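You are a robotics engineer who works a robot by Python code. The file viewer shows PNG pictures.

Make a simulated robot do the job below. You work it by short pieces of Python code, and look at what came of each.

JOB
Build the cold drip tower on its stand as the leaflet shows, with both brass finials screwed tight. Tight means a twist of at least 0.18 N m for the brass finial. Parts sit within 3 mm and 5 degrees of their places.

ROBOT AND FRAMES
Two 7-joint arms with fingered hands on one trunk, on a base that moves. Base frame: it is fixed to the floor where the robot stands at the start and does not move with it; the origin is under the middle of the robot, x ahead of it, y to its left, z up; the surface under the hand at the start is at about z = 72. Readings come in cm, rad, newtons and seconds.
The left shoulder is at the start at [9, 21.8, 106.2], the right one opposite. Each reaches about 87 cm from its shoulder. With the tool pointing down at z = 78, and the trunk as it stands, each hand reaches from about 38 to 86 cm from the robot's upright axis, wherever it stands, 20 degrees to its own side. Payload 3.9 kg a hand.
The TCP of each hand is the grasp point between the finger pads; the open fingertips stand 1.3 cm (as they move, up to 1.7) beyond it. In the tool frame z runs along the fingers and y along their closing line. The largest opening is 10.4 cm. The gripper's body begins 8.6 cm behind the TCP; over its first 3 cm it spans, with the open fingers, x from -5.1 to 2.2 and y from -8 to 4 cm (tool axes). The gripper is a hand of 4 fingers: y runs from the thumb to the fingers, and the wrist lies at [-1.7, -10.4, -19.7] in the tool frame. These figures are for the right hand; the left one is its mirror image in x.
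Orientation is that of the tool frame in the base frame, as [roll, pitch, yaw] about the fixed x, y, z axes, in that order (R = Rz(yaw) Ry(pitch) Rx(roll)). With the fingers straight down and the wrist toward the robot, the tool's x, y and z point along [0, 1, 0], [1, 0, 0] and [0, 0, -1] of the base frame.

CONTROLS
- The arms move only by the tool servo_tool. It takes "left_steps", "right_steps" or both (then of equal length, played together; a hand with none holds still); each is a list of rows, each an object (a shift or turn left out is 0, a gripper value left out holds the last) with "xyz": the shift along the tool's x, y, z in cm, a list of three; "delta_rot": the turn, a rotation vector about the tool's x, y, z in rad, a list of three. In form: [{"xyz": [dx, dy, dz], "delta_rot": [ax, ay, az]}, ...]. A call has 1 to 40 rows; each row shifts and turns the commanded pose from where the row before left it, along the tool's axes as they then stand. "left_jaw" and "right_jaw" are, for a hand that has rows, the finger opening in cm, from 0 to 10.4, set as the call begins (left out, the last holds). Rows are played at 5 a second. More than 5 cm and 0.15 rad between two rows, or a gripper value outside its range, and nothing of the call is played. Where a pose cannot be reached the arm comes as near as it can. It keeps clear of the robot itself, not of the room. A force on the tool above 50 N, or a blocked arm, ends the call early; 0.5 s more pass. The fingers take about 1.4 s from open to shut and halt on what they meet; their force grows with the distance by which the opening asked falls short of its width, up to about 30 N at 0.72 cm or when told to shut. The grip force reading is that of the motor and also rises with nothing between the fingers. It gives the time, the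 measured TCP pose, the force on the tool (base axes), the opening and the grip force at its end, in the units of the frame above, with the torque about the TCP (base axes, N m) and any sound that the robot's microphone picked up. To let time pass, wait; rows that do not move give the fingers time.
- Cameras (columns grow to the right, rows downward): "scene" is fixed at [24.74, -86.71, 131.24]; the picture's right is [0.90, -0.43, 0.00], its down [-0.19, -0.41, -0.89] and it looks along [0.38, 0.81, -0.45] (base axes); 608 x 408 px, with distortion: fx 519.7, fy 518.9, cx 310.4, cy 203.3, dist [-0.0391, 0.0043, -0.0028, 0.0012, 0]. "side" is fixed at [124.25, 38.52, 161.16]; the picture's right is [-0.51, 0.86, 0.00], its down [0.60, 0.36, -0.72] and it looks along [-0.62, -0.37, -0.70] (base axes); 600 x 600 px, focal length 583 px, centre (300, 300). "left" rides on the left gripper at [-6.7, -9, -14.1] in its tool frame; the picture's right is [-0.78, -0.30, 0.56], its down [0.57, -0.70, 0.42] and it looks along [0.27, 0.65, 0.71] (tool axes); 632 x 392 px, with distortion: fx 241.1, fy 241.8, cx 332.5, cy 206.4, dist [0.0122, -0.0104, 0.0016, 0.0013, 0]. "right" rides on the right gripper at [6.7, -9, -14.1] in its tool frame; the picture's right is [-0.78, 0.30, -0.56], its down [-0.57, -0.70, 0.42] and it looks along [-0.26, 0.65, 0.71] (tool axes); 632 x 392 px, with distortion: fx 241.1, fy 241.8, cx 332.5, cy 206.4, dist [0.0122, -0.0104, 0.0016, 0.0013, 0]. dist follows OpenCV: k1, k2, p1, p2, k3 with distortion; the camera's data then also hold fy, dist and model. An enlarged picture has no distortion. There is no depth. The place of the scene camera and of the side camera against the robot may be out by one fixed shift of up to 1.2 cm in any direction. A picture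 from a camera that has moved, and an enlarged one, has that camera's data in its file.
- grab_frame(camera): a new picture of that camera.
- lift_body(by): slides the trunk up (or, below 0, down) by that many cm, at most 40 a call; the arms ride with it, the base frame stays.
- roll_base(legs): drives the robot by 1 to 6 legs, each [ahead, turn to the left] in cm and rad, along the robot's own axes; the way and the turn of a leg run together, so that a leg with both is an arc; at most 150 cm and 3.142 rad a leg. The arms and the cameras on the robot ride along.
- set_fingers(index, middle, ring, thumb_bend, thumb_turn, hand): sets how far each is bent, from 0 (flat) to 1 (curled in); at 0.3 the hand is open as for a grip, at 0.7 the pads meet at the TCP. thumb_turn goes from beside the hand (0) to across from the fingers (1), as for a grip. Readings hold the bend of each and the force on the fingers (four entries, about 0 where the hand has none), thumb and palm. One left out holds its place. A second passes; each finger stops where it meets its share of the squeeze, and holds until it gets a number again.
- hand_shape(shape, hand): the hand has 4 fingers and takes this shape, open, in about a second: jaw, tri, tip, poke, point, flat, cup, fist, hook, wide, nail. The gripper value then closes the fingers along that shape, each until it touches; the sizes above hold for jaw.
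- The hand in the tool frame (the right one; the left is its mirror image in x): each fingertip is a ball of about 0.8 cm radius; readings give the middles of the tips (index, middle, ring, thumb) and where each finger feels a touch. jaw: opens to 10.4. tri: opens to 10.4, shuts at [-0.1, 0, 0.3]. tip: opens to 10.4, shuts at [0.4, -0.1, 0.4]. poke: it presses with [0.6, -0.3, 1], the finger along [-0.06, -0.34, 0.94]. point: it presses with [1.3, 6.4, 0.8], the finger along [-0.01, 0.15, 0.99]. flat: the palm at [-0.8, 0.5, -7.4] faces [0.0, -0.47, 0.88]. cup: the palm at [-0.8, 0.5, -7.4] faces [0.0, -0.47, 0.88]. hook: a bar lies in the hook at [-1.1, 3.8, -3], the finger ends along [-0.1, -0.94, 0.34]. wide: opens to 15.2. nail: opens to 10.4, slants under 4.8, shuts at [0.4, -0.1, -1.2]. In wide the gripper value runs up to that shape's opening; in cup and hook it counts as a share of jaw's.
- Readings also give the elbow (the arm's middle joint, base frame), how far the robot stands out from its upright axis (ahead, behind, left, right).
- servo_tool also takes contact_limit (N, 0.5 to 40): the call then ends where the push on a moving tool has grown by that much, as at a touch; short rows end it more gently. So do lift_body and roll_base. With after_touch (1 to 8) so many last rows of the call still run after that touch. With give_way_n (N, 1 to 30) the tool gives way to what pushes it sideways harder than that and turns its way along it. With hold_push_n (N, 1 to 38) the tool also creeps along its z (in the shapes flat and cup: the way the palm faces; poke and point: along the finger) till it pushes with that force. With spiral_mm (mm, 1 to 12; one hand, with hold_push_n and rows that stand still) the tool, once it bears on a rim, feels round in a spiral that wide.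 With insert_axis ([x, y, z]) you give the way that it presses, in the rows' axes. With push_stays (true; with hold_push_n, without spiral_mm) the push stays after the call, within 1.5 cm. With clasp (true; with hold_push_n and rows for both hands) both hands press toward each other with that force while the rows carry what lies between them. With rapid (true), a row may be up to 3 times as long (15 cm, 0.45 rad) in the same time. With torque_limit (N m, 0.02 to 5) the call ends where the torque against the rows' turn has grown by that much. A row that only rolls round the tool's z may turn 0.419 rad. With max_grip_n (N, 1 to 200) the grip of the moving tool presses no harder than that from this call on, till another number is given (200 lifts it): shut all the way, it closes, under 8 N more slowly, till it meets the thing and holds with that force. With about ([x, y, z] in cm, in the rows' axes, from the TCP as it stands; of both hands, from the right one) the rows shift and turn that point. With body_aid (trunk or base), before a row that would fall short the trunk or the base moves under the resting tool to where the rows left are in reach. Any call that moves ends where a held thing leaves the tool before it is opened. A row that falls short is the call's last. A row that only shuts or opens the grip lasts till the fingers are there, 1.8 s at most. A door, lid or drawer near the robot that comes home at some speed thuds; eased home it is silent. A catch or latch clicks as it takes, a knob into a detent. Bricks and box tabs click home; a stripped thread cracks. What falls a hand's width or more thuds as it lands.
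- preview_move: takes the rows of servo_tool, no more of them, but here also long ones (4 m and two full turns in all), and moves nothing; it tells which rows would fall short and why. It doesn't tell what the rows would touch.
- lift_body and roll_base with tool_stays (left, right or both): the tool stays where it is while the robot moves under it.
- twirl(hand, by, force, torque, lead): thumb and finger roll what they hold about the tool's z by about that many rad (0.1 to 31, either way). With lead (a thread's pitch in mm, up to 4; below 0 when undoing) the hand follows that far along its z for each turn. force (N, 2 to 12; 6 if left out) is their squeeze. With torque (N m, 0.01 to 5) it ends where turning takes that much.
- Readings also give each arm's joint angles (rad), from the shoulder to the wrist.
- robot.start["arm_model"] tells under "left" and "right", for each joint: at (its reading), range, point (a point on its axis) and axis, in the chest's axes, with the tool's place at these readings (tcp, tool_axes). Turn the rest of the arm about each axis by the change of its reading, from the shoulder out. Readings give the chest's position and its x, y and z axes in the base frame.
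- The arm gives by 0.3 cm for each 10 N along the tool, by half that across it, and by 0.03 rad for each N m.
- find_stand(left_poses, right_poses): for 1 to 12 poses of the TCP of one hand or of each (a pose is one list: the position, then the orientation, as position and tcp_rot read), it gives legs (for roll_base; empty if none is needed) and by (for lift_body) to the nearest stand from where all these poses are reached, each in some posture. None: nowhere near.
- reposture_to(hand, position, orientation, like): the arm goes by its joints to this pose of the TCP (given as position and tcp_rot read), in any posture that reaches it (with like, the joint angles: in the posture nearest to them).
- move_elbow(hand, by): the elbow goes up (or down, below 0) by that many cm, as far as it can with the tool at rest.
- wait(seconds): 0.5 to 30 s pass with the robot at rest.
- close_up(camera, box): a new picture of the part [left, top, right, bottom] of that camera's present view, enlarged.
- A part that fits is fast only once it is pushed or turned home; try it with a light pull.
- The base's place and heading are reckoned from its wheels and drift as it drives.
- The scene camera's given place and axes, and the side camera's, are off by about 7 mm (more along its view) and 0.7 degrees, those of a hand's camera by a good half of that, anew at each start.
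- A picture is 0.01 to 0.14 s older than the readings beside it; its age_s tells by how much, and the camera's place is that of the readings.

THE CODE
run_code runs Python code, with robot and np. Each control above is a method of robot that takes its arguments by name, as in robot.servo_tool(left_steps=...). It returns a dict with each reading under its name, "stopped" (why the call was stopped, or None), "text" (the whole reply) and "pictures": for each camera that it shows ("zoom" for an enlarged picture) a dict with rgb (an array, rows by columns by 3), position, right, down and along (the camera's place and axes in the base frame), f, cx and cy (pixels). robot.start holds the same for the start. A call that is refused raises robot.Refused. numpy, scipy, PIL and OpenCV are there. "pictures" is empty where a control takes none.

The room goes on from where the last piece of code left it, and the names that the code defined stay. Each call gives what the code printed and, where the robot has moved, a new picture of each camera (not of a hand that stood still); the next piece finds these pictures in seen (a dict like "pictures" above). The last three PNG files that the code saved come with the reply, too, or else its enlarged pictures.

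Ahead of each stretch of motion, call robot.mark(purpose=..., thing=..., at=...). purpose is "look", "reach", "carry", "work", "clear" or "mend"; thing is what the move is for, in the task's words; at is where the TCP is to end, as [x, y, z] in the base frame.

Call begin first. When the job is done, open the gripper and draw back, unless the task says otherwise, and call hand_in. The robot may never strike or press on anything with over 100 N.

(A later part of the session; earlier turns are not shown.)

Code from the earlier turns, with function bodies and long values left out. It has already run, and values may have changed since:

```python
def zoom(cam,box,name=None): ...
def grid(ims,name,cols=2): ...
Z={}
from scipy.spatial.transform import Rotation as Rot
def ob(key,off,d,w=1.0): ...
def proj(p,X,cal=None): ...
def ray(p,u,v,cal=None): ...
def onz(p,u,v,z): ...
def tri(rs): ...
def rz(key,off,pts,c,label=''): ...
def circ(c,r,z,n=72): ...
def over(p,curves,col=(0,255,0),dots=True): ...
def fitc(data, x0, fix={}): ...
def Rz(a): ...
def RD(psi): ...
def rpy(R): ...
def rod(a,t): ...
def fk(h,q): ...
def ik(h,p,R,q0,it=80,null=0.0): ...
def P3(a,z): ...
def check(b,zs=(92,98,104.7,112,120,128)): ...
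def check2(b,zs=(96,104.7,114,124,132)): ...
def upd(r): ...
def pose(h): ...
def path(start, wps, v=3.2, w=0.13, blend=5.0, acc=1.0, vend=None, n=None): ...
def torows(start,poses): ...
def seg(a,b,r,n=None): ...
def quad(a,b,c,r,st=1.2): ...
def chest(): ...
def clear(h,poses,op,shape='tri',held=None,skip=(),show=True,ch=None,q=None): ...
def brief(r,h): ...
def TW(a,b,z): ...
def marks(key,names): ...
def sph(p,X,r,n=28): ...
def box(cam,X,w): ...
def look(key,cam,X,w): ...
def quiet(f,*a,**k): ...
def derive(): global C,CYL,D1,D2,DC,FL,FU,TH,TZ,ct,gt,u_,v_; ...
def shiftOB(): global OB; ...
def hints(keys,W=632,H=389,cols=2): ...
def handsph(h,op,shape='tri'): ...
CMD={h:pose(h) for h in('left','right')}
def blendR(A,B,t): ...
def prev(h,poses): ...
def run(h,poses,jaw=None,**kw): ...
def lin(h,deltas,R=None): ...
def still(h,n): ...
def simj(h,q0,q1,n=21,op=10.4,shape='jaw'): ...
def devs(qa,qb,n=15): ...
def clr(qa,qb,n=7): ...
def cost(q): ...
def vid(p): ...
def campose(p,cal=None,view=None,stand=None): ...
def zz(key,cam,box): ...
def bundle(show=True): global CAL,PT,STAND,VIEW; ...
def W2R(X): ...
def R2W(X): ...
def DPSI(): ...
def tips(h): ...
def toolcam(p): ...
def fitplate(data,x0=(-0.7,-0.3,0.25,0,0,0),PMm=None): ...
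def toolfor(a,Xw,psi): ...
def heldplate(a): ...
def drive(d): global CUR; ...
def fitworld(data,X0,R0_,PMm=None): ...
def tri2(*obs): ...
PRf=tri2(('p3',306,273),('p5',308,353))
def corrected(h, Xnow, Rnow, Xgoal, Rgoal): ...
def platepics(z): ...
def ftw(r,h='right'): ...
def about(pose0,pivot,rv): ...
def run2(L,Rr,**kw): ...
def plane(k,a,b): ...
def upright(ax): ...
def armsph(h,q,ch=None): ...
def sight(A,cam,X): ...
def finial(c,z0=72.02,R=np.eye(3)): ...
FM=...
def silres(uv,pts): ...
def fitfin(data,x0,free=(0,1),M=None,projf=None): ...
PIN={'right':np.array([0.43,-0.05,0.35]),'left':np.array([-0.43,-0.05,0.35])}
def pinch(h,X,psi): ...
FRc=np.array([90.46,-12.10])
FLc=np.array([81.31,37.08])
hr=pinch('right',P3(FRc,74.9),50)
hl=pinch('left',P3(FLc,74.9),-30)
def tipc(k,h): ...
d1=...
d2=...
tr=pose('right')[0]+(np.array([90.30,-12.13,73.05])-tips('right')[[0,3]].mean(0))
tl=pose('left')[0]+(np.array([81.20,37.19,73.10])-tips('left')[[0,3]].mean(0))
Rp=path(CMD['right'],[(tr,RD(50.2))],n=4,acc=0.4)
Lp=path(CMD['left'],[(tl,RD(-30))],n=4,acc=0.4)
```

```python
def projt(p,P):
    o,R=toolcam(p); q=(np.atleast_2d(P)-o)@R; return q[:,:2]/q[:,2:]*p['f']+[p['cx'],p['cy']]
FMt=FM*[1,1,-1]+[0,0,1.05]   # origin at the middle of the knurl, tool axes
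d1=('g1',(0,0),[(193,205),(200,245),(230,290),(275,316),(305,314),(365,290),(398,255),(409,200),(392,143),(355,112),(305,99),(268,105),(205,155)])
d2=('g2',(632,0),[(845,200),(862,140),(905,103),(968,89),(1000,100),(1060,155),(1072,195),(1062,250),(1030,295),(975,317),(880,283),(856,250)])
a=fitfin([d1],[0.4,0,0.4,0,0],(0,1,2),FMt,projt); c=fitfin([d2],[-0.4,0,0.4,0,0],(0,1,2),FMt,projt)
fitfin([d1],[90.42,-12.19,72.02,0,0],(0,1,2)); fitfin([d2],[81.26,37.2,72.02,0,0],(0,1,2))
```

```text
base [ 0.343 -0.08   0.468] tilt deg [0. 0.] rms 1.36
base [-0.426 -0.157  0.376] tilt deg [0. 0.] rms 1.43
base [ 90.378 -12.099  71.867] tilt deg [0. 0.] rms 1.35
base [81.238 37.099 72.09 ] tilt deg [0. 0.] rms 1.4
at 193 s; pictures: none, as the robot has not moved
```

```python
CMD['right']=(pose('right')[0]+[0,0,-0.05],CMD['right'][1]); CMD['left']=(pose('left')[0],CMD['left'][1])
r=run2(still('left',4),still('right',4),left_jaw=0,right_jaw=0,max_grip_n=12)
zz('g1','right',[262,220,382,294]); zz('g2','left',[278,220,398,294])
grid([Z['g1']['rgb'],Z['g2']['rgb']],'g.png',2)
```

```text
t 195.5 stop: None | p [81.73 37.39 73.41] psi -30.07 z-axis [ 0.003  0.003 -1.   ] F [0.1, 1.2, 0.2] T [-0.03, -0.02, -0.02] open 2.36 grip 11.9 [10.5, 0.1, 0.1, 0.0, 10.6, 0.1]
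   tips [[-0.81, 1.67, 0.29], [1.07, -0.25, -5.55], [2.99, -0.64, -6.17], [0.08, -1.89, 0.1]] q [0.864, 1.354, -1.093, 1.543, 1.672, -0.656, -0.236] chest [17.53, 0.04, 104.91]
    {'left_mean force': [-0.12, 0.0, -0.1], 'left_touch': [[-0.7, 1.14, 0.34], None, None, [-0.05, -1.32, 0.21]], 'right_mean force': [-0.02, 0.01, -0.38], 'right_touch': [[0.58, 1.16, 0.32], None, None, [0.06, -1.43, 0.33]], "left joints allow a turn about the tool's z of": [1.047, -2.967], "right joints allow a turn about the tool's z of": [2.094, -0.349]}
F(u,v,z) [-0.12  0.02 -0.1 ] T(u,v,z) [-0.033 -0.014 -0.02 ]
t 195.5 stop: None | p [ 90.8  -12.59  73.5 ] psi 50.32 z-axis [-0.001  0.005 -1.   ] F [0.5, -0.2, -0.1] T [0.02, -0.02, -0.01] open 2.16 grip 11.9 [10.1, 0.0, 0.0, 0.0, 10.1, 0.1]
   tips [[0.79, 1.63, 0.42], [-1.11, -0.28, -5.62], [-2.94, -0.6, -6.4], [-0.08, -2.03, 0.25]] q [1.225, 0.693, -1.244, 1.063, 1.698, -0.789, -0.407] chest [17.53, 0.04, 104.91]
    {'left_mean force': [-0.12, 0.0, -0.1], 'left_touch': [[-0.7, 1.14, 0.34], None, None, [-0.05, -1.32, 0.21]], 'right_mean force': [-0.02, 0.01, -0.38], 'right_touch': [[0.58, 1.16, 0.32], None, None, [0.06, -1.43, 0.33]], "left joints allow a turn about the tool's z of": [1.047, -2.967], "right joints allow a turn about the tool's z of": [2.094, -0.349]}
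F(u,v,z) [-0.02  0.01 -0.38] T(u,v,z) [ 0.016 -0.024 -0.01 ]
at 196 s; pictures: scene, right, left, side, g.png
```

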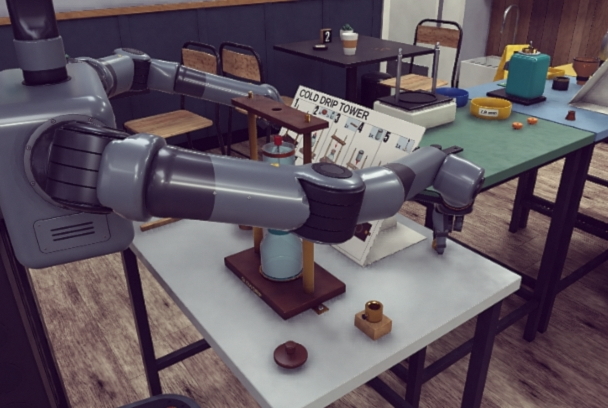

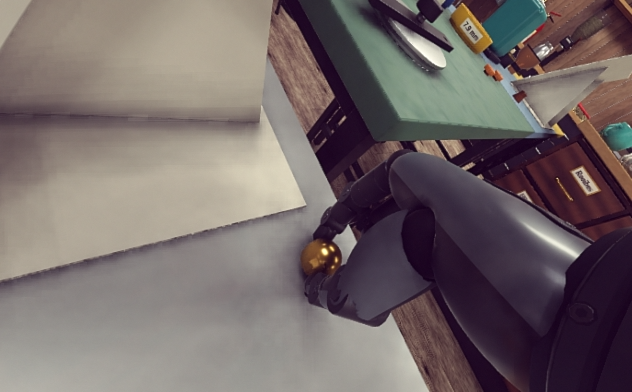

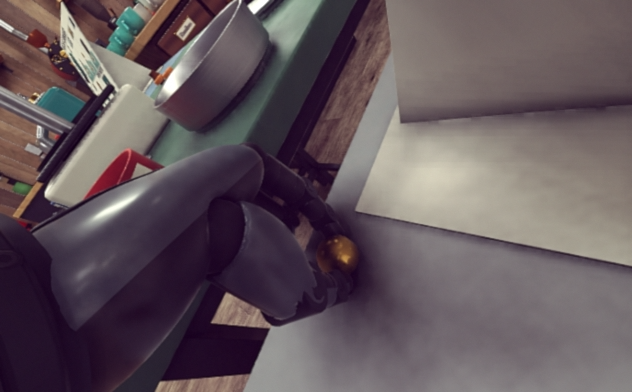

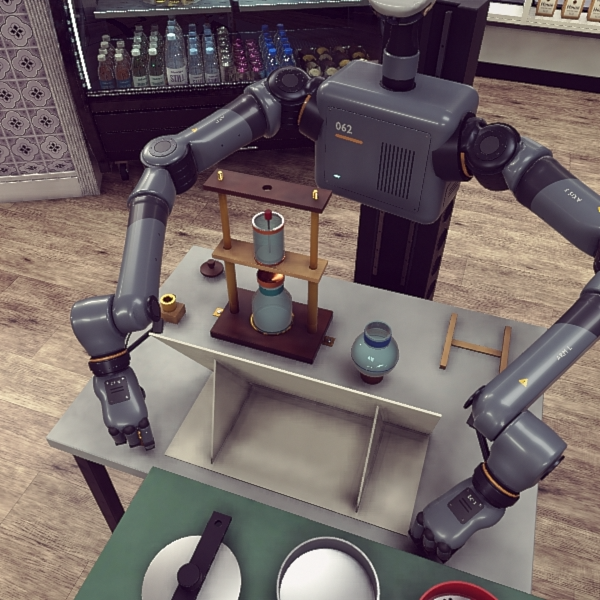

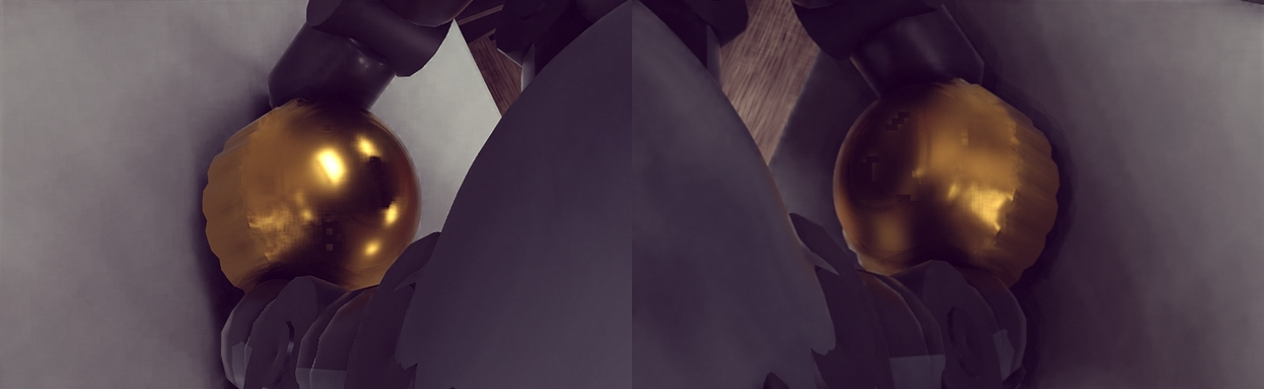

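```python
fin=np.array([[0,0,0.3,1.6]])
pR,RR=CMD['right']; pL,RL=CMD['left']
preR=np.array([76.3,-17.2,112.]); preL=np.array([74.,24,109.])
Rp=path(CMD['right'],[(pR+[-0.3,-0.8,6],None),(np.array([84.5,-21,98.]),RD(42)),(preR,RD(22))],v=2.8,acc=0.7,blend=7)
Lp=path(CMD['left'],[(pL+[0,0.8,6],None),(np.array([77,41.5,100.]),RD(-28)),(np.array([75,34,108.]),RD(-20)),(preL,RD(-15))],n=len(Rp),blend=6,acc=0.7)
qr=clear('right',Rp,2.4,'tip',held=fin,skip=('sheet',)); ql=clear('left',Lp,2.4,'tip',held=fin,skip=('sheet',)); prev('right',Rp); prev('left',Lp)
cp,cR=chest()
for D in(0,6,12,17):
    clear('right',[(preR-[D,0,0],RD(22))],2.4,'tip',held=fin,ch=(cp-[D,0,0],cR),q=qr); clear('left',[(preL-[D,0,0],RD(-15))],2.4,'tip',held=fin,ch=(cp-[D,0,0],cR),q=ql)
ch=(cp-[17,0,0],cR)
for psi in(10,22,35):
    q=clear('right',[pinch('right',P3(PRf,108.5),psi)],2.4,'tip',ch=ch,q=qr); A,pts=armsph('right',q,ch); print(psi,pts[3],[round(sight(A,c,X),1) for c in('scene','side') for X in (PRf,)])
```

```text
20 rows; near: {} | joint margin 0.61 err 0.00 arm low 88 q [ 1.608  1.321 -0.951  1.842  1.639 -1.399  0.566]
20 rows; near: {('hand', 'leaflet'): (2.9, 0)} | joint margin 0.51 err 0.00 arm low 87 q [ 1.344  1.534 -0.76   2.001  1.618 -1.386  0.608]
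preview: every row is in reach
preview: every row is in reach
1 rows; near: {} | joint margin 0.62 err 0.00 arm low 100 q [ 1.619  1.325 -0.966  1.843  1.645 -1.392  0.566]
1 rows; near: {} | joint margin 0.51 err 0.00 arm low 99 q [ 1.356  1.539 -0.774  2.001  1.622 -1.38   0.607]
1 rows; near: {} | joint margin 0.62 err 0.00 arm low 100 q [ 1.619  1.325 -0.966  1.843  1.645 -1.392  0.566]
1 rows; near: {} | joint margin 0.51 err 0.00 arm low 99 q [ 1.356  1.539 -0.774  2.001  1.622 -1.38   0.607]
1 rows; near: {} | joint margin 0.62 err 0.00 arm low 100 q [ 1.619  1.325 -0.966  1.843  1.645 -1.392  0.566]
1 rows; near: {} | joint margin 0.51 err 0.00 arm low 99 q [ 1.356  1.539 -0.774  2.001  1.622 -1.38   0.607]
1 rows; near: {('hand', 'PR'): (3.4, 0), ('held', 'PR'): (2.9, 0)} | joint margin 0.62 err 0.00 arm low 100 q [ 1.619  1.325 -0.966  1.843  1.645 -1.392  0.566]
1 rows; near: {} | joint margin 0.51 err 0.00 arm low 99 q [ 1.356  1.539 -0.774  2.001  1.622 -1.38   0.607]
1 rows; near: {('hand', 'PR'): (1.0, 0), ('hand', 'top'): (1.4, 0)} | joint margin 0.51 err 0.00 arm low 100 q [ 1.604  1.366 -1.027  1.998  1.517 -1.399  0.87 ]
10 [ 25.388 -44.206 116.05 ] [np.float64(8.3), np.float64(17.5)]
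1 rows; near: {('hand', 'PR'): (1.1, 0), ('hand', 'top'): (1.4, 0)} | joint margin 0.55 err 0.00 arm low 100 q [ 1.556  1.375 -0.971  1.959  1.616 -1.332  0.622]
22 [ 25.181 -44.592 115.411] [np.float64(7.4), np.float64(17.6)]
1 rows; near: {('hand', 'PR'): (1.1, 0), ('hand', 'top'): (1.4, 0)} | joint margin 0.62 err 0.00 arm low 100 q [ 1.518  1.362 -0.919  1.891  1.743 -1.301  0.342]
35 [ 25.455 -44.61  114.82 ] [np.float64(6.1), np.float64(17.6)]
at 196 s; pictures: scene, side
```

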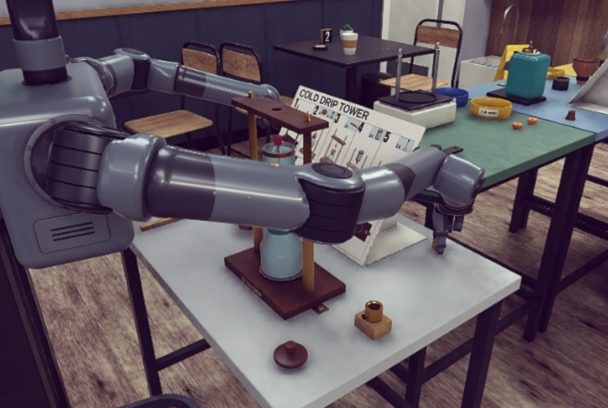

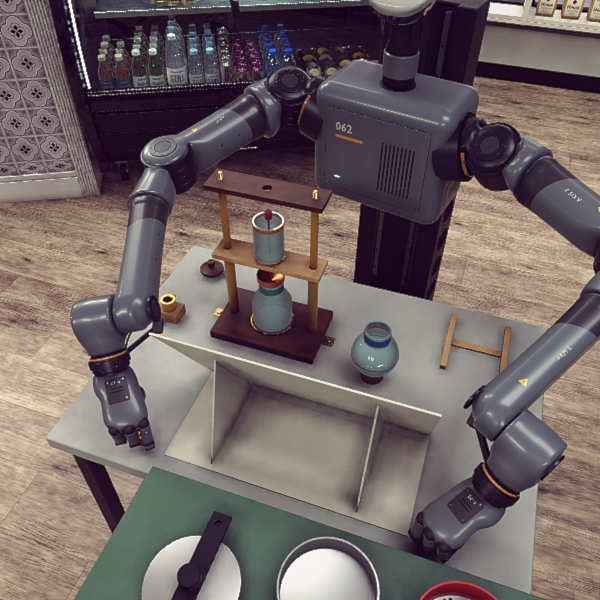

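```python
preR=np.array([75.5,-16.8,111.5])
Rp=path(CMD['right'],[(pR+[-0.3,-0.8,6],None),(np.array([84.5,-21,98.]),RD(42)),(preR,RD(20))],v=2.8,acc=0.6,blend=7)
Lp=path(CMD['left'],[(pL+[0,0.8,6],None),(np.array([77,41.5,100.]),RD(-28)),(np.array([75,34,108.]),RD(-20)),(np.array([73.,22,110.]),RD(-15))],n=len(Rp),blend=6,acc=0.6)
clear('right',Rp,2.4,'tip',held=fin,skip=('sheet',)); clear('left',Lp,2.4,'tip',held=fin,skip=('sheet',))
robot.mark(purpose='carry',thing='brass finials',at=[58.3,-16.5,108.5])
r=run2(Lp,Rp)
zz('g1b','right',[262,220,382,294]); zz('g2b','left',[278,220,398,294])
grid([Z['g1b']['rgb'],Z['g2b']['rgb']],'g.png',2)
```

```text
21 rows; near: {} | joint margin 0.61 err 0.00 arm low 87 q [ 1.605  1.338 -0.957  1.894  1.622 -1.398  0.633]
21 rows; near: {('hand', 'leaflet'): (2.9, 0)} | joint margin 0.48 err 0.00 arm low 87 q [ 1.401  1.517 -0.778  2.029  1.624 -1.415  0.664]
t 200.2 stop: None | p [ 73.16  22.11 110.16] psi -15.17 z-axis [-0.001 -0.002 -1.   ] F [0.5, 0.0, -1.7] T [-0.02, 0.04, 0.01] open 2.21 grip 12.1 [10.2, 0.0, 0.0, 0.0, 10.0, 0.1]
   tips [[-0.75, 1.73, 0.37], [1.05, -0.17, -5.69], [2.99, -0.37, -6.52], [0.01, -1.91, 0.22]] q [1.445, 1.536, -0.827, 2.026, 1.648, -1.396, 0.656] chest [17.53, -0.01, 104.86]
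    {'left_touch': [[-0.72, 1.18, 0.45], None, None, [-0.23, -1.27, 0.28]], 'right_touch': [[0.68, 1.23, 0.39], None, None, [0.24, -1.38, 0.29]], "left joints allow a turn about the tool's z of": [1.745, -2.618], "right joints allow a turn about the tool's z of": [2.443, -1.745]}
F(u,v,z) [ 0.49 -0.1  -1.7 ] T(u,v,z) [-0.012  0.043  0.01 ]
t 200.2 stop: None | p [ 75.29 -16.84 111.24] psi 19.89 z-axis [ 0.002 -0.001 -1.   ] F [-0.1, -0.2, -1.0] T [-0.01, 0.03, -0.01] open 2.2 grip 11.7 [11.3, 0.0, 0.1, 0.1, 11.3, 0.0]
   tips [[0.79, 1.63, 0.42], [-1.06, -0.21, -5.7], [-2.96, -0.42, -6.43], [0.02, -2.02, 0.3]] q [1.737, 1.381, -1.122, 1.908, 1.676, -1.325, 0.637] chest [17.53, -0.01, 104.86]
    {'left_touch': [[-0.72, 1.18, 0.45], None, None, [-0.23, -1.27, 0.28]], 'right_touch': [[0.68, 1.23, 0.39], None, None, [0.24, -1.38, 0.29]], "left joints allow a turn about the tool's z of": [1.745, -2.618], "right joints allow a turn about the tool's z of": [2.443, -1.745]}
F(u,v,z) [-0.14 -0.18 -1.  ] T(u,v,z) [-0.004  0.031 -0.01 ]
at 200 s; pictures: scene, right, left, side, g.png
```

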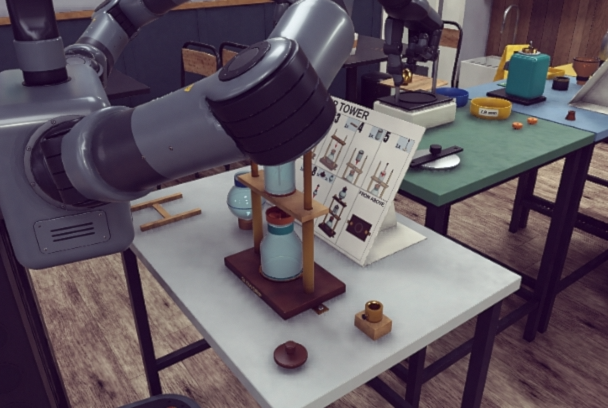

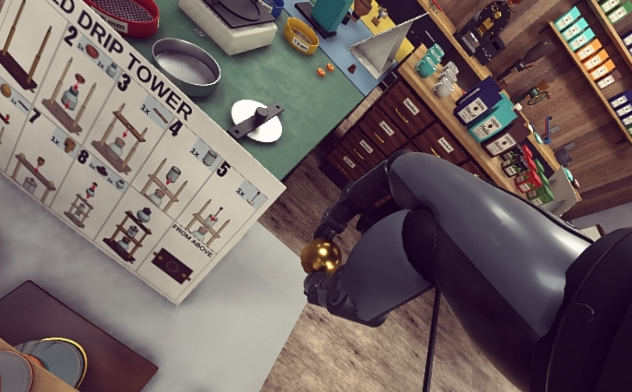

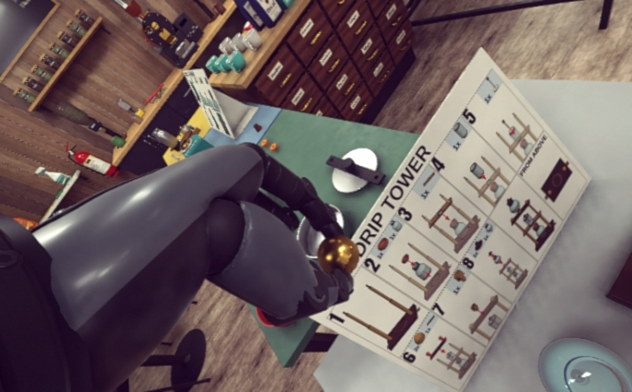

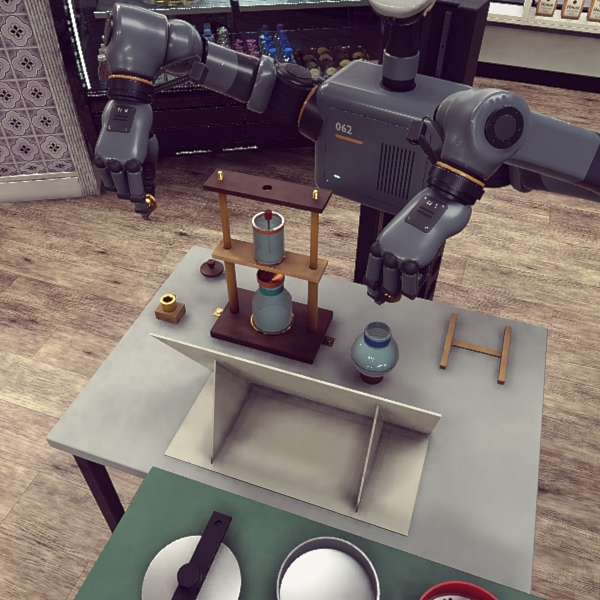

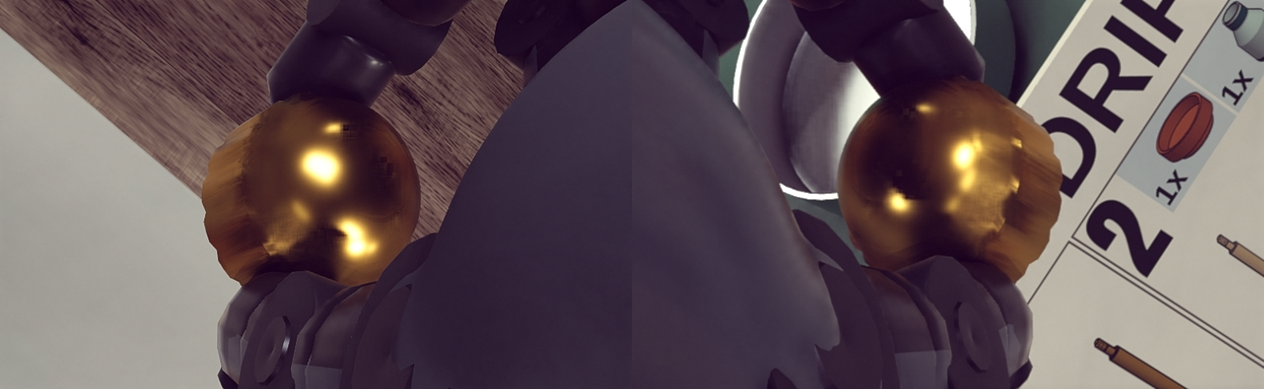

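```python
r=drive(-17); brief(r,'left')
Xf=R2W(pose('right')[0]+pose('right')[1]@PIN['right']); print(Xf)
look('q1','scene',P3(PRf,109),60); look('q2','side',P3(PRf,109),60); zz('q3','right',[250,215,390,301]); look('q4','scene',Xf,30)
grid([Z[k]['rgb'] for k in('q1','q3','q2','q4')],'g.png',2)
```

```text
t 202.2 stop: None | p [ 58.76 -16.53 111.11] psi 19.89 z-axis [ 0.    -0.002 -1.   ] F [-0.7, -0.1, -0.7] T [-0.02, 0.02, 0.0] open 2.2 grip 12.2 [11.2, 0.1, 0.0, 0.0, 11.4, 0.1]
   tips [[0.79, 1.63, 0.42], [-1.06, -0.21, -5.7], [-2.96, -0.42, -6.43], [0.02, -2.02, 0.3]] q [1.737, 1.381, -1.122, 1.908, 1.676, -1.325, 0.635] chest [0.89, 0.07, 104.82]
    {'left_touch': [[-0.71, 1.18, 0.37], None, None, [-0.15, -1.3, 0.21]], 'right_touch': [[0.71, 1.28, 0.4], None, None, [0.16, -1.43, 0.3]]}
base [17.51   0.29  -0.008] [0.86, 0.07, -0.006]
t 202.2 stop: None | p [ 56.3   22.23 109.97] psi -14.54 z-axis [-0.001 -0.002 -1.   ] F [0.4, -0.1, -0.9] T [-0.03, -0.03, -0.04] open 2.21 grip 12.4 [10.1, 0.1, 0.1, 0.1, 10.1, 0.0]
   tips [[-0.75, 1.73, 0.37], [1.05, -0.17, -5.69], [2.99, -0.37, -6.52], [0.01, -1.91, 0.22]] q [1.445, 1.538, -0.827, 2.03, 1.641, -1.396, 0.665] chest [0.89, 0.07, 104.82]
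    {'left_touch': [[-0.71, 1.18, 0.37], None, None, [-0.15, -1.3, 0.21]], 'right_touch': [[0.71, 1.28, 0.4], None, None, [0.16, -1.43, 0.3]]}
[ 58.541 -16.04  110.759]
at 202 s; pictures: scene, right, left, side, g.png
```

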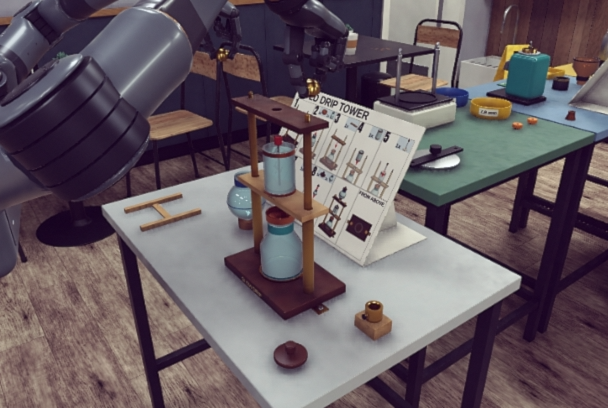

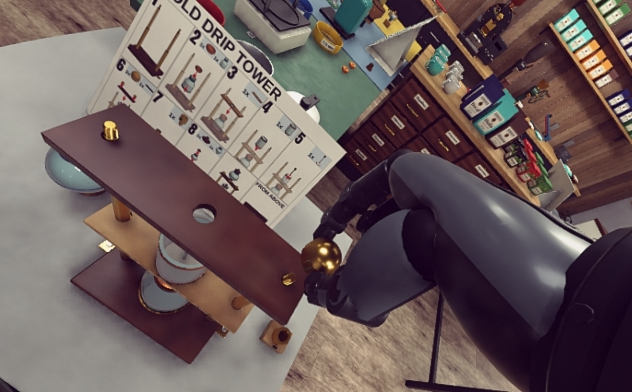

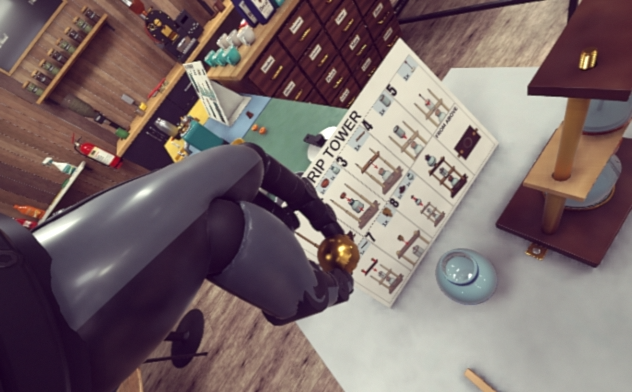

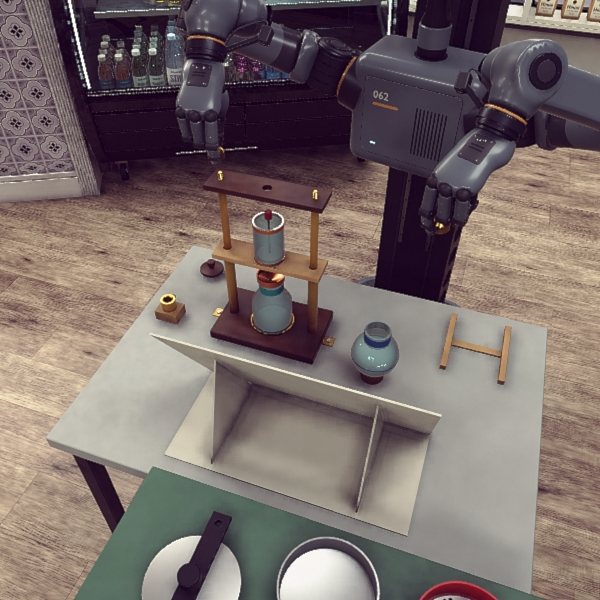

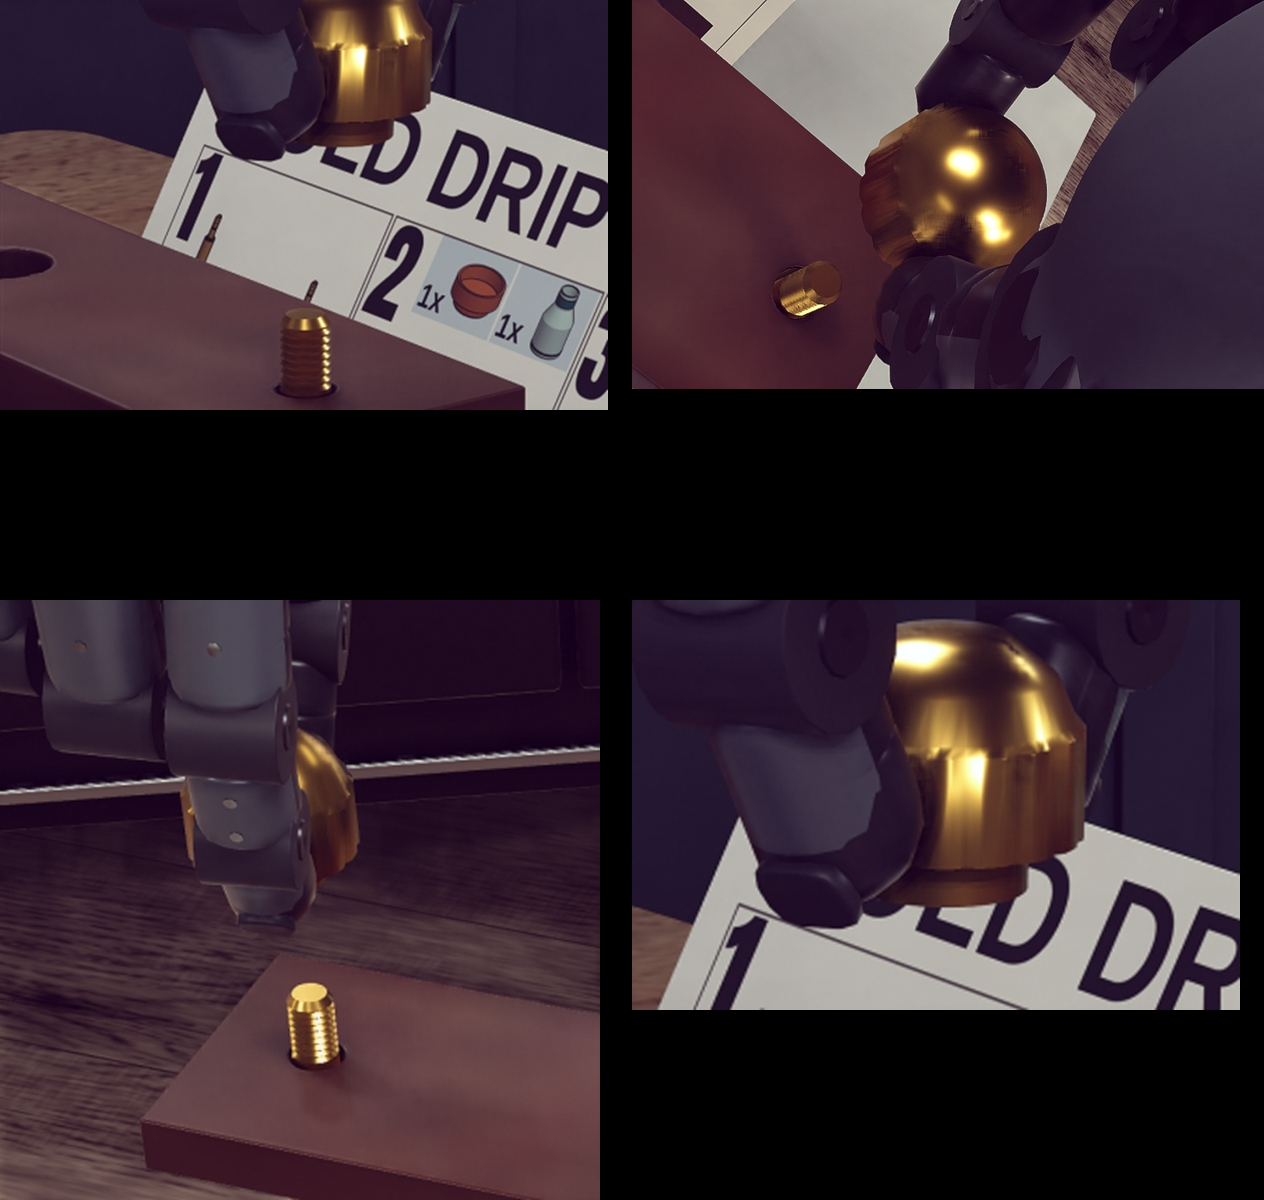

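```python
print('PR tip by hand cam',onz(Z['q3'],819-632+.5,282.5,107.33),' fixed',tri2(('q1',306,314),('q2',310,392)))
FM=np.vstack([circ([0,0],1.40,0.53,48),circ([0,0],1.40,1.58,48),circ([0,0],0.92,0.0,32)]+[circ([0,0],1.33*np.cos(a),1.55+1.17*np.sin(a),40) for a in np.linspace(0,1.55,14)])
dq4=('q4',(632,600),[(920,619),(975,624),(1025,647),(1085,740),(1085,790),(1084,835),(1027,893),(990,903),(945,906),(900,902)])
dq2=('q2',(0,600),[(305,733),(335,755),(355,785),(358,820),(357,850),(181,800),(186,850)])
dq3=('q3',(632,0),[(860,190),(865,230),(868,155),(915,111),(960,101),(1005,114),(1035,145),(1047,195),(1040,228)])
x=fitfin([dq4,dq2],[58.5,-16.1,109.7,0,0],(0,1,2))
x5=fitfin([dq4,dq2],[58.5,-16.1,109.7,0,0],(0,1,2,3,4))
xh=fitfin([dq3],[58.5,-16.1,109.7,0,0],(0,1,2))
xt=fitfin([dq3],[0.4,0,0.4,0,0],(0,1,2,3,4),FMt,projt)
def finov(k,x):
    R=Rot.from_rotvec([x[3],x[4],0]).as_matrix()
    return over(k,[x[:3]+circ([0,0],r,z,n)@R.T for r,z,n in((1.4,.53,28),(1.4,1.58,28),(.92,0,20),(.01,2.72,1))])
grid([finov('q4',x),finov('q4',x5),finov('q2',x),finov('q2',x5)],'g.png',2)
```

```text
PR tip by hand cam [ 57.911 -16.066 107.33 ]  fixed [ 57.919 -16.196 107.332]
base [ 58.574 -16.05  110.015] tilt deg [0. 0.] rms 6.32
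base [ 58.336 -16.346 110.003] tilt deg [-14.137  11.232] rms 4.24
base [ 58.744 -15.939 110.048] tilt deg [0. 0.] rms 1.13
base [ 0.38  -0.085  0.239] tilt deg [-7.514 -7.71 ] rms 0.74
at 202 s; pictures: g.png
```

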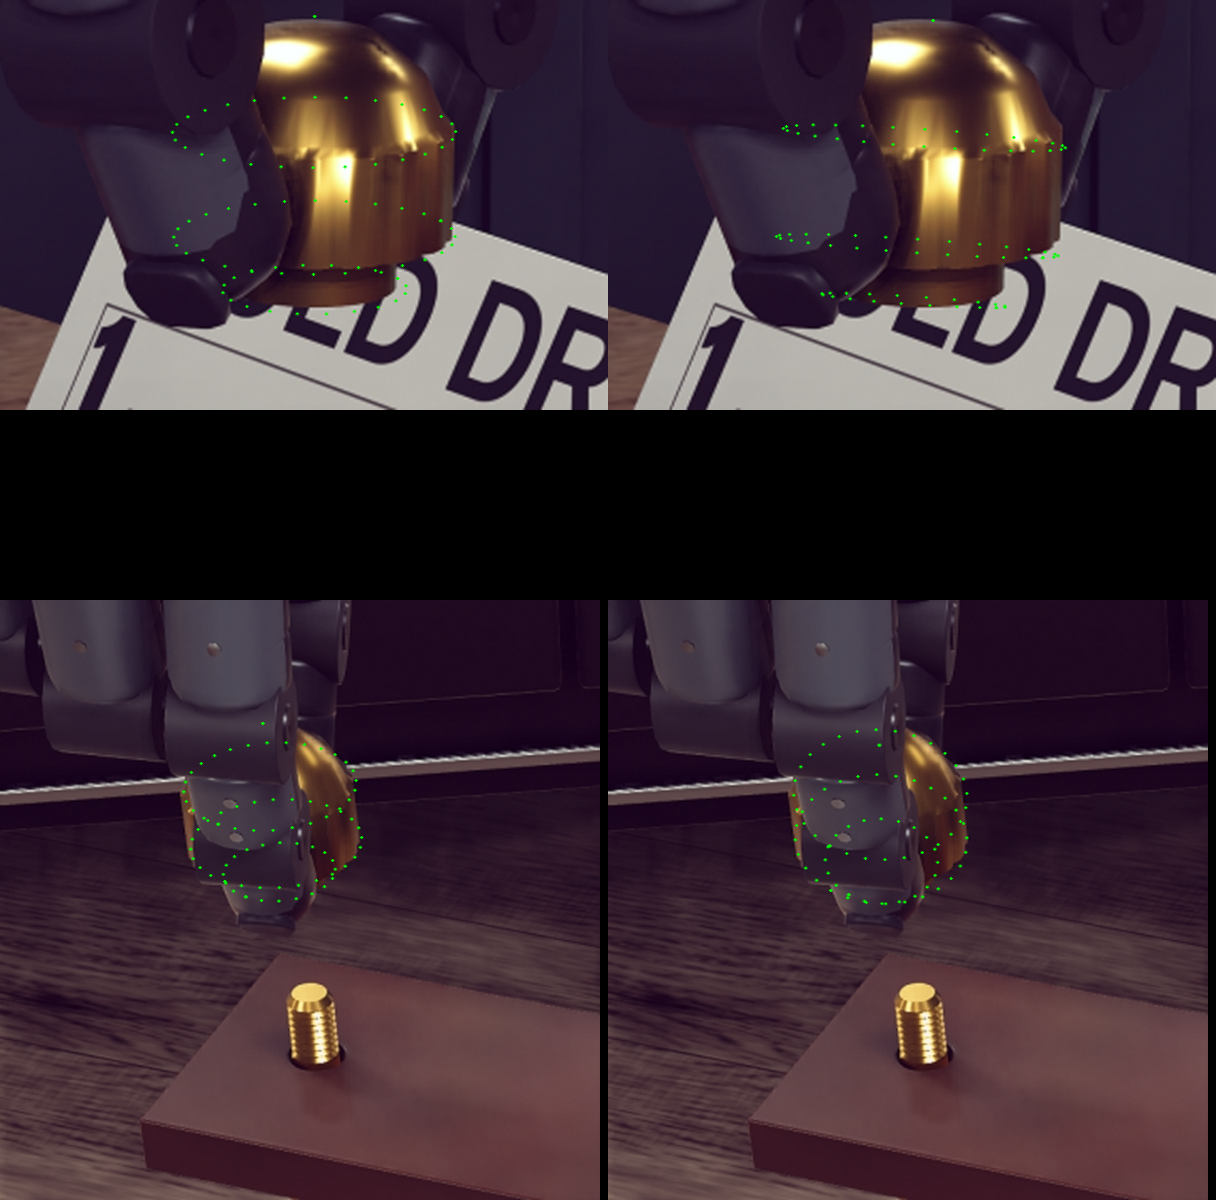

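```python
FM=np.vstack([circ([0,0],1.39,0.45,48),circ([0,0],1.39,1.60,48),circ([0,0],0.80,0.0,32)]+[circ([0,0],1.30*np.cos(a),1.5+1.08*np.sin(a),40) for a in np.linspace(0,1.55,14)])
FMt=FM*[1,1,-1]+[0,0,1.02]
x=fitfin([dq4,dq2],[58.5,-16.1,109.7,0,0],(0,1,2)); x5=fitfin([dq4,dq2],[58.5,-16.1,109.7,0,0],(0,1,2,3,4))
xh=fitfin([dq3],[58.5,-16.1,109.7,0,0],(0,1,2)); xh2=fitfin([dq3],[58.5,-16.1,x[2],0,0],(0,1))
xt=fitfin([dq3],[0.4,0,0.4,0,0],(0,1,2),FMt,projt)
def finov(k,x):
    R=Rot.from_rotvec([x[3],x[4],0]).as_matrix()
    return over(k,[x[:3]+circ([0,0],r,z,n)@R.T for r,z,n in((1.39,.45,28),(1.39,1.6,28),(.8,0,20),(.01,2.58,1))])
look('q5','side',x[:3]+[0,0,1],30)
grid([finov('q4',x),finov('q3',xh),finov('q5',x),over('q1',tipc('q1','right'))],'g.png',2)
```

```text
base [ 58.587 -16.065 110.052] tilt deg [0. 0.] rms 3.18
base [ 58.566 -16.104 110.045] tilt deg [-2.141  1.079] rms 3.16
base [ 58.664 -15.921 110.247] tilt deg [0. 0.] rms 1.28
base [ 58.81  -15.95  110.052] tilt deg [0. 0.] rms 1.68
base [ 0.384 -0.085  0.217] tilt deg [0. 0.] rms 1.28
at 202 s; pictures: g.png
```

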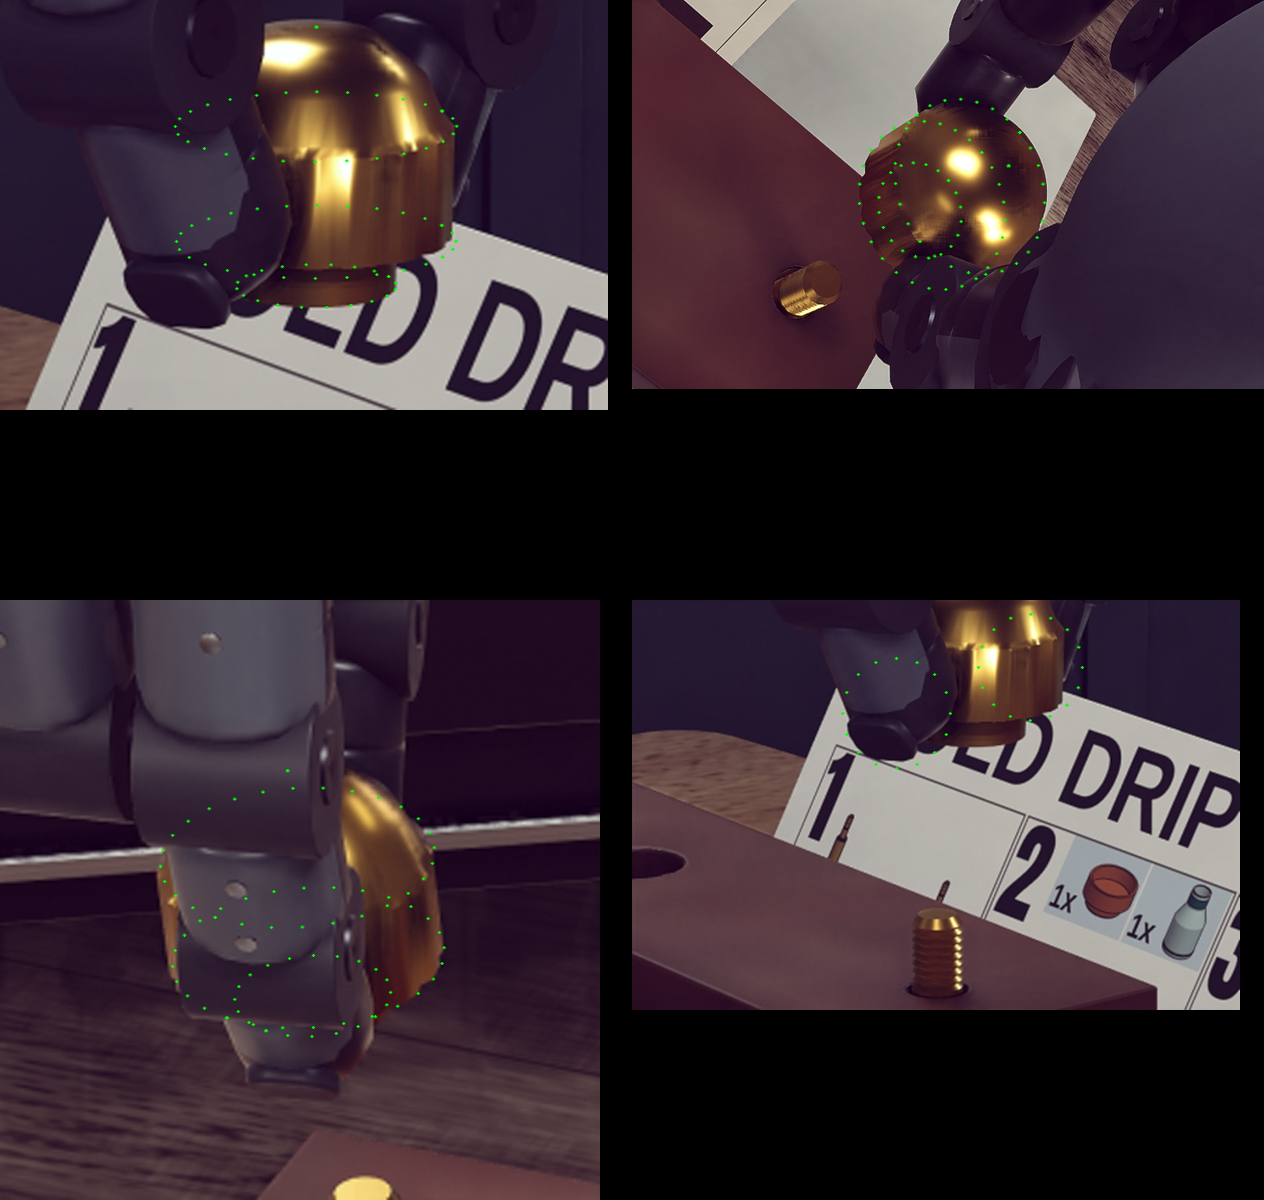

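```python
PRt=np.array([57.915,-16.205,107.33]); PLt=np.array([54.56,0.47,107.32])
pm=pose('right')[0]; tgt=pm+np.array([PRt[0]-58.58,PRt[1]+16.08,107.65-110.06])
robot.mark(purpose='carry',thing='right brass finial',at=list(tgt-[0,0,0.6]))
r=run('right',path(CMD['right'],[(tgt+[0,0,0.9],RD(20)),(tgt,None)],n=5,acc=0.35,blend=0.8)); ftw(r)
def finpics(P,h,z=108.2):
    look('q4','scene',P3(P,z),36); look('q5','side',P3(P,z),36); zz('q3',h,[250,215,390,301] if h=='right' else [270,215,410,301])
finpics(PRt,'right')
xg=np.r_[PRt[:2],107.65,0,0]
grid([finov('q4',xg),Z['q3']['rgb'],finov('q5',xg)],'g.png',2)
```

```text
t 203.6 stop: None | p [ 58.07 -16.59 108.88] psi 19.89 z-axis [ 0.002 -0.001 -1.   ] F [-0.2, -1.1, -1.8] T [0.0, -0.04, -0.02] open 2.2 grip 12.6 [11.3, 0.0, 0.1, 0.0, 11.3, 0.0]
   tips [[0.79, 1.63, 0.42], [-1.06, -0.21, -5.7], [-2.96, -0.42, -6.43], [0.02, -2.02, 0.3]] q [1.688, 1.422, -1.127, 1.986, 1.649, -1.278, 0.665] chest [0.88, 0.07, 104.8]
    {'left_touch': [[-0.67, 1.17, 0.39], None, None, [-0.21, -1.28, 0.3]], 'right_touch': [[0.69, 1.16, 0.39], None, None, [0.24, -1.38, 0.36]], "right joints allow a turn about the tool's z of": [2.618, -1.92]}
F(u,v,z) [-0.41 -1.04 -1.8 ] T(u,v,z) [-0.008 -0.039 -0.02 ]
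at 204 s; pictures: scene, right, side, g.png
```

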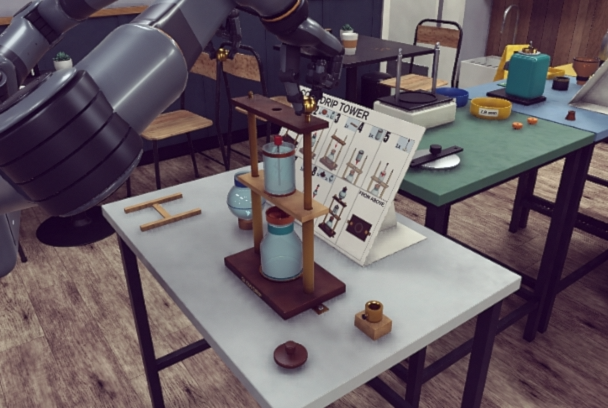

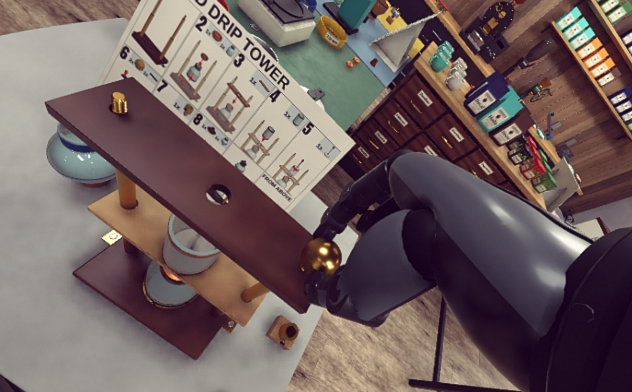

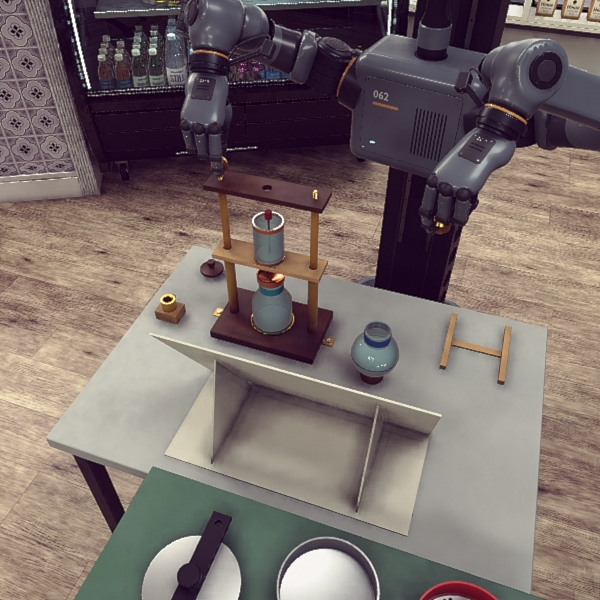

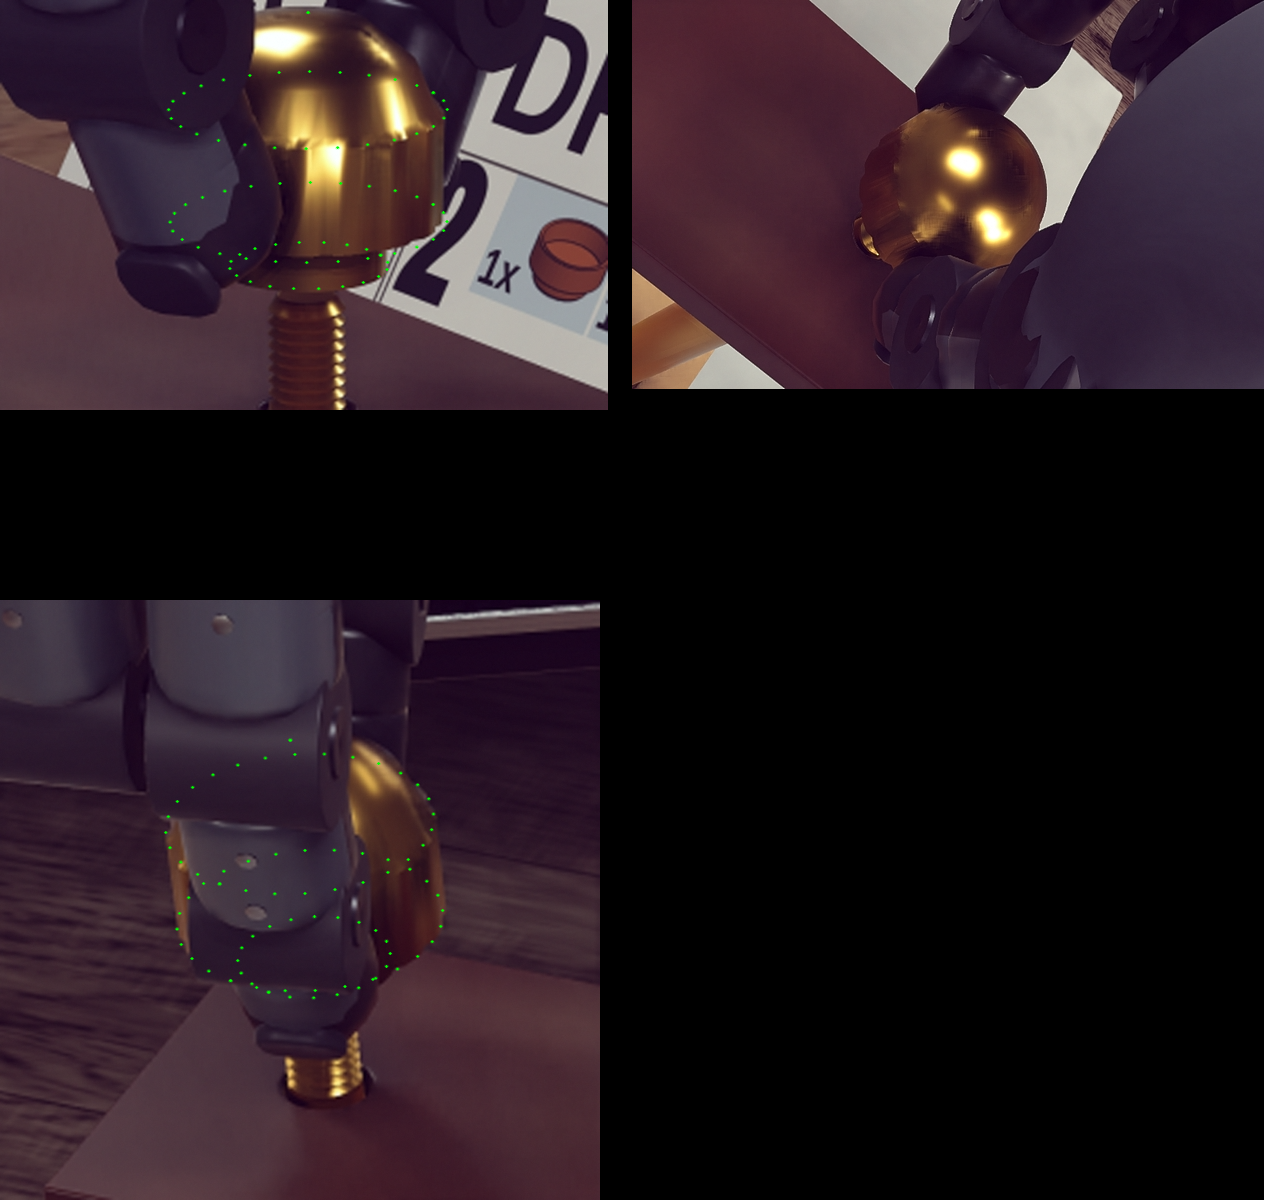

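```python
CMD['right']=(pose('right')[0]+[0.02,-0.01,0],CMD['right'][1])
r=run('right',lin('right',[[0,0,-0.12]]*11),contact_limit=2.5); ftw(r)
finpics(PRt,'right',107.8)
xg=np.r_[PRt[:2],107.68+pose('right')[0][2]-108.88,0,0]; print(xg)
grid([finov('q4',xg),Z['q3']['rgb'],finov('q5',xg)],'g.png',2)
```

```text
t 206.6 stop: stopped in row 11 (right hand): the force on the tool changed by as much as was asked; the commanded pose now lies on the row's line, as far along as the tool got | p [ 58.09 -16.69 107.86] psi 19.89 z-axis [ 0.002 -0.001 -1.   ] F [1.8, -1.8, -0.6] T [0.06, -0.03, 0.0] open 2.07 grip 11.9 [11.5, 0.1, 0.0, 0.0, 11.4, 0.1]
   tips [[0.79, 1.63, 0.42], [-1.06, -0.21, -5.7], [-2.96, -0.42, -6.43], [0.1, -1.97, 0.2]] q [1.667, 1.429, -1.131, 2.007, 1.63, -1.257, 0.674] chest [0.92, 0.04, 104.8]
    {'left_touch': [[-0.7, 1.23, 0.34], None, None, [-0.14, -1.39, 0.3]], 'right_touch': [[0.72, 1.15, 0.43], None, None, [0.38, -1.39, 0.25]], "right joints allow a turn about the tool's z of": [2.618, -1.92], 'stopped in row 11 (right hand)': "the force on the tool changed by as much as was asked; the commanded pose now lies on the row's line, as far along as the tool got"}
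F(u,v,z) [ 1.41 -2.12 -0.6 ] T(u,v,z) [ 0.053 -0.041  0.   ]
[ 57.915 -16.205 106.66    0.      0.   ]
at 207 s; pictures: scene, right, side, g.png
```

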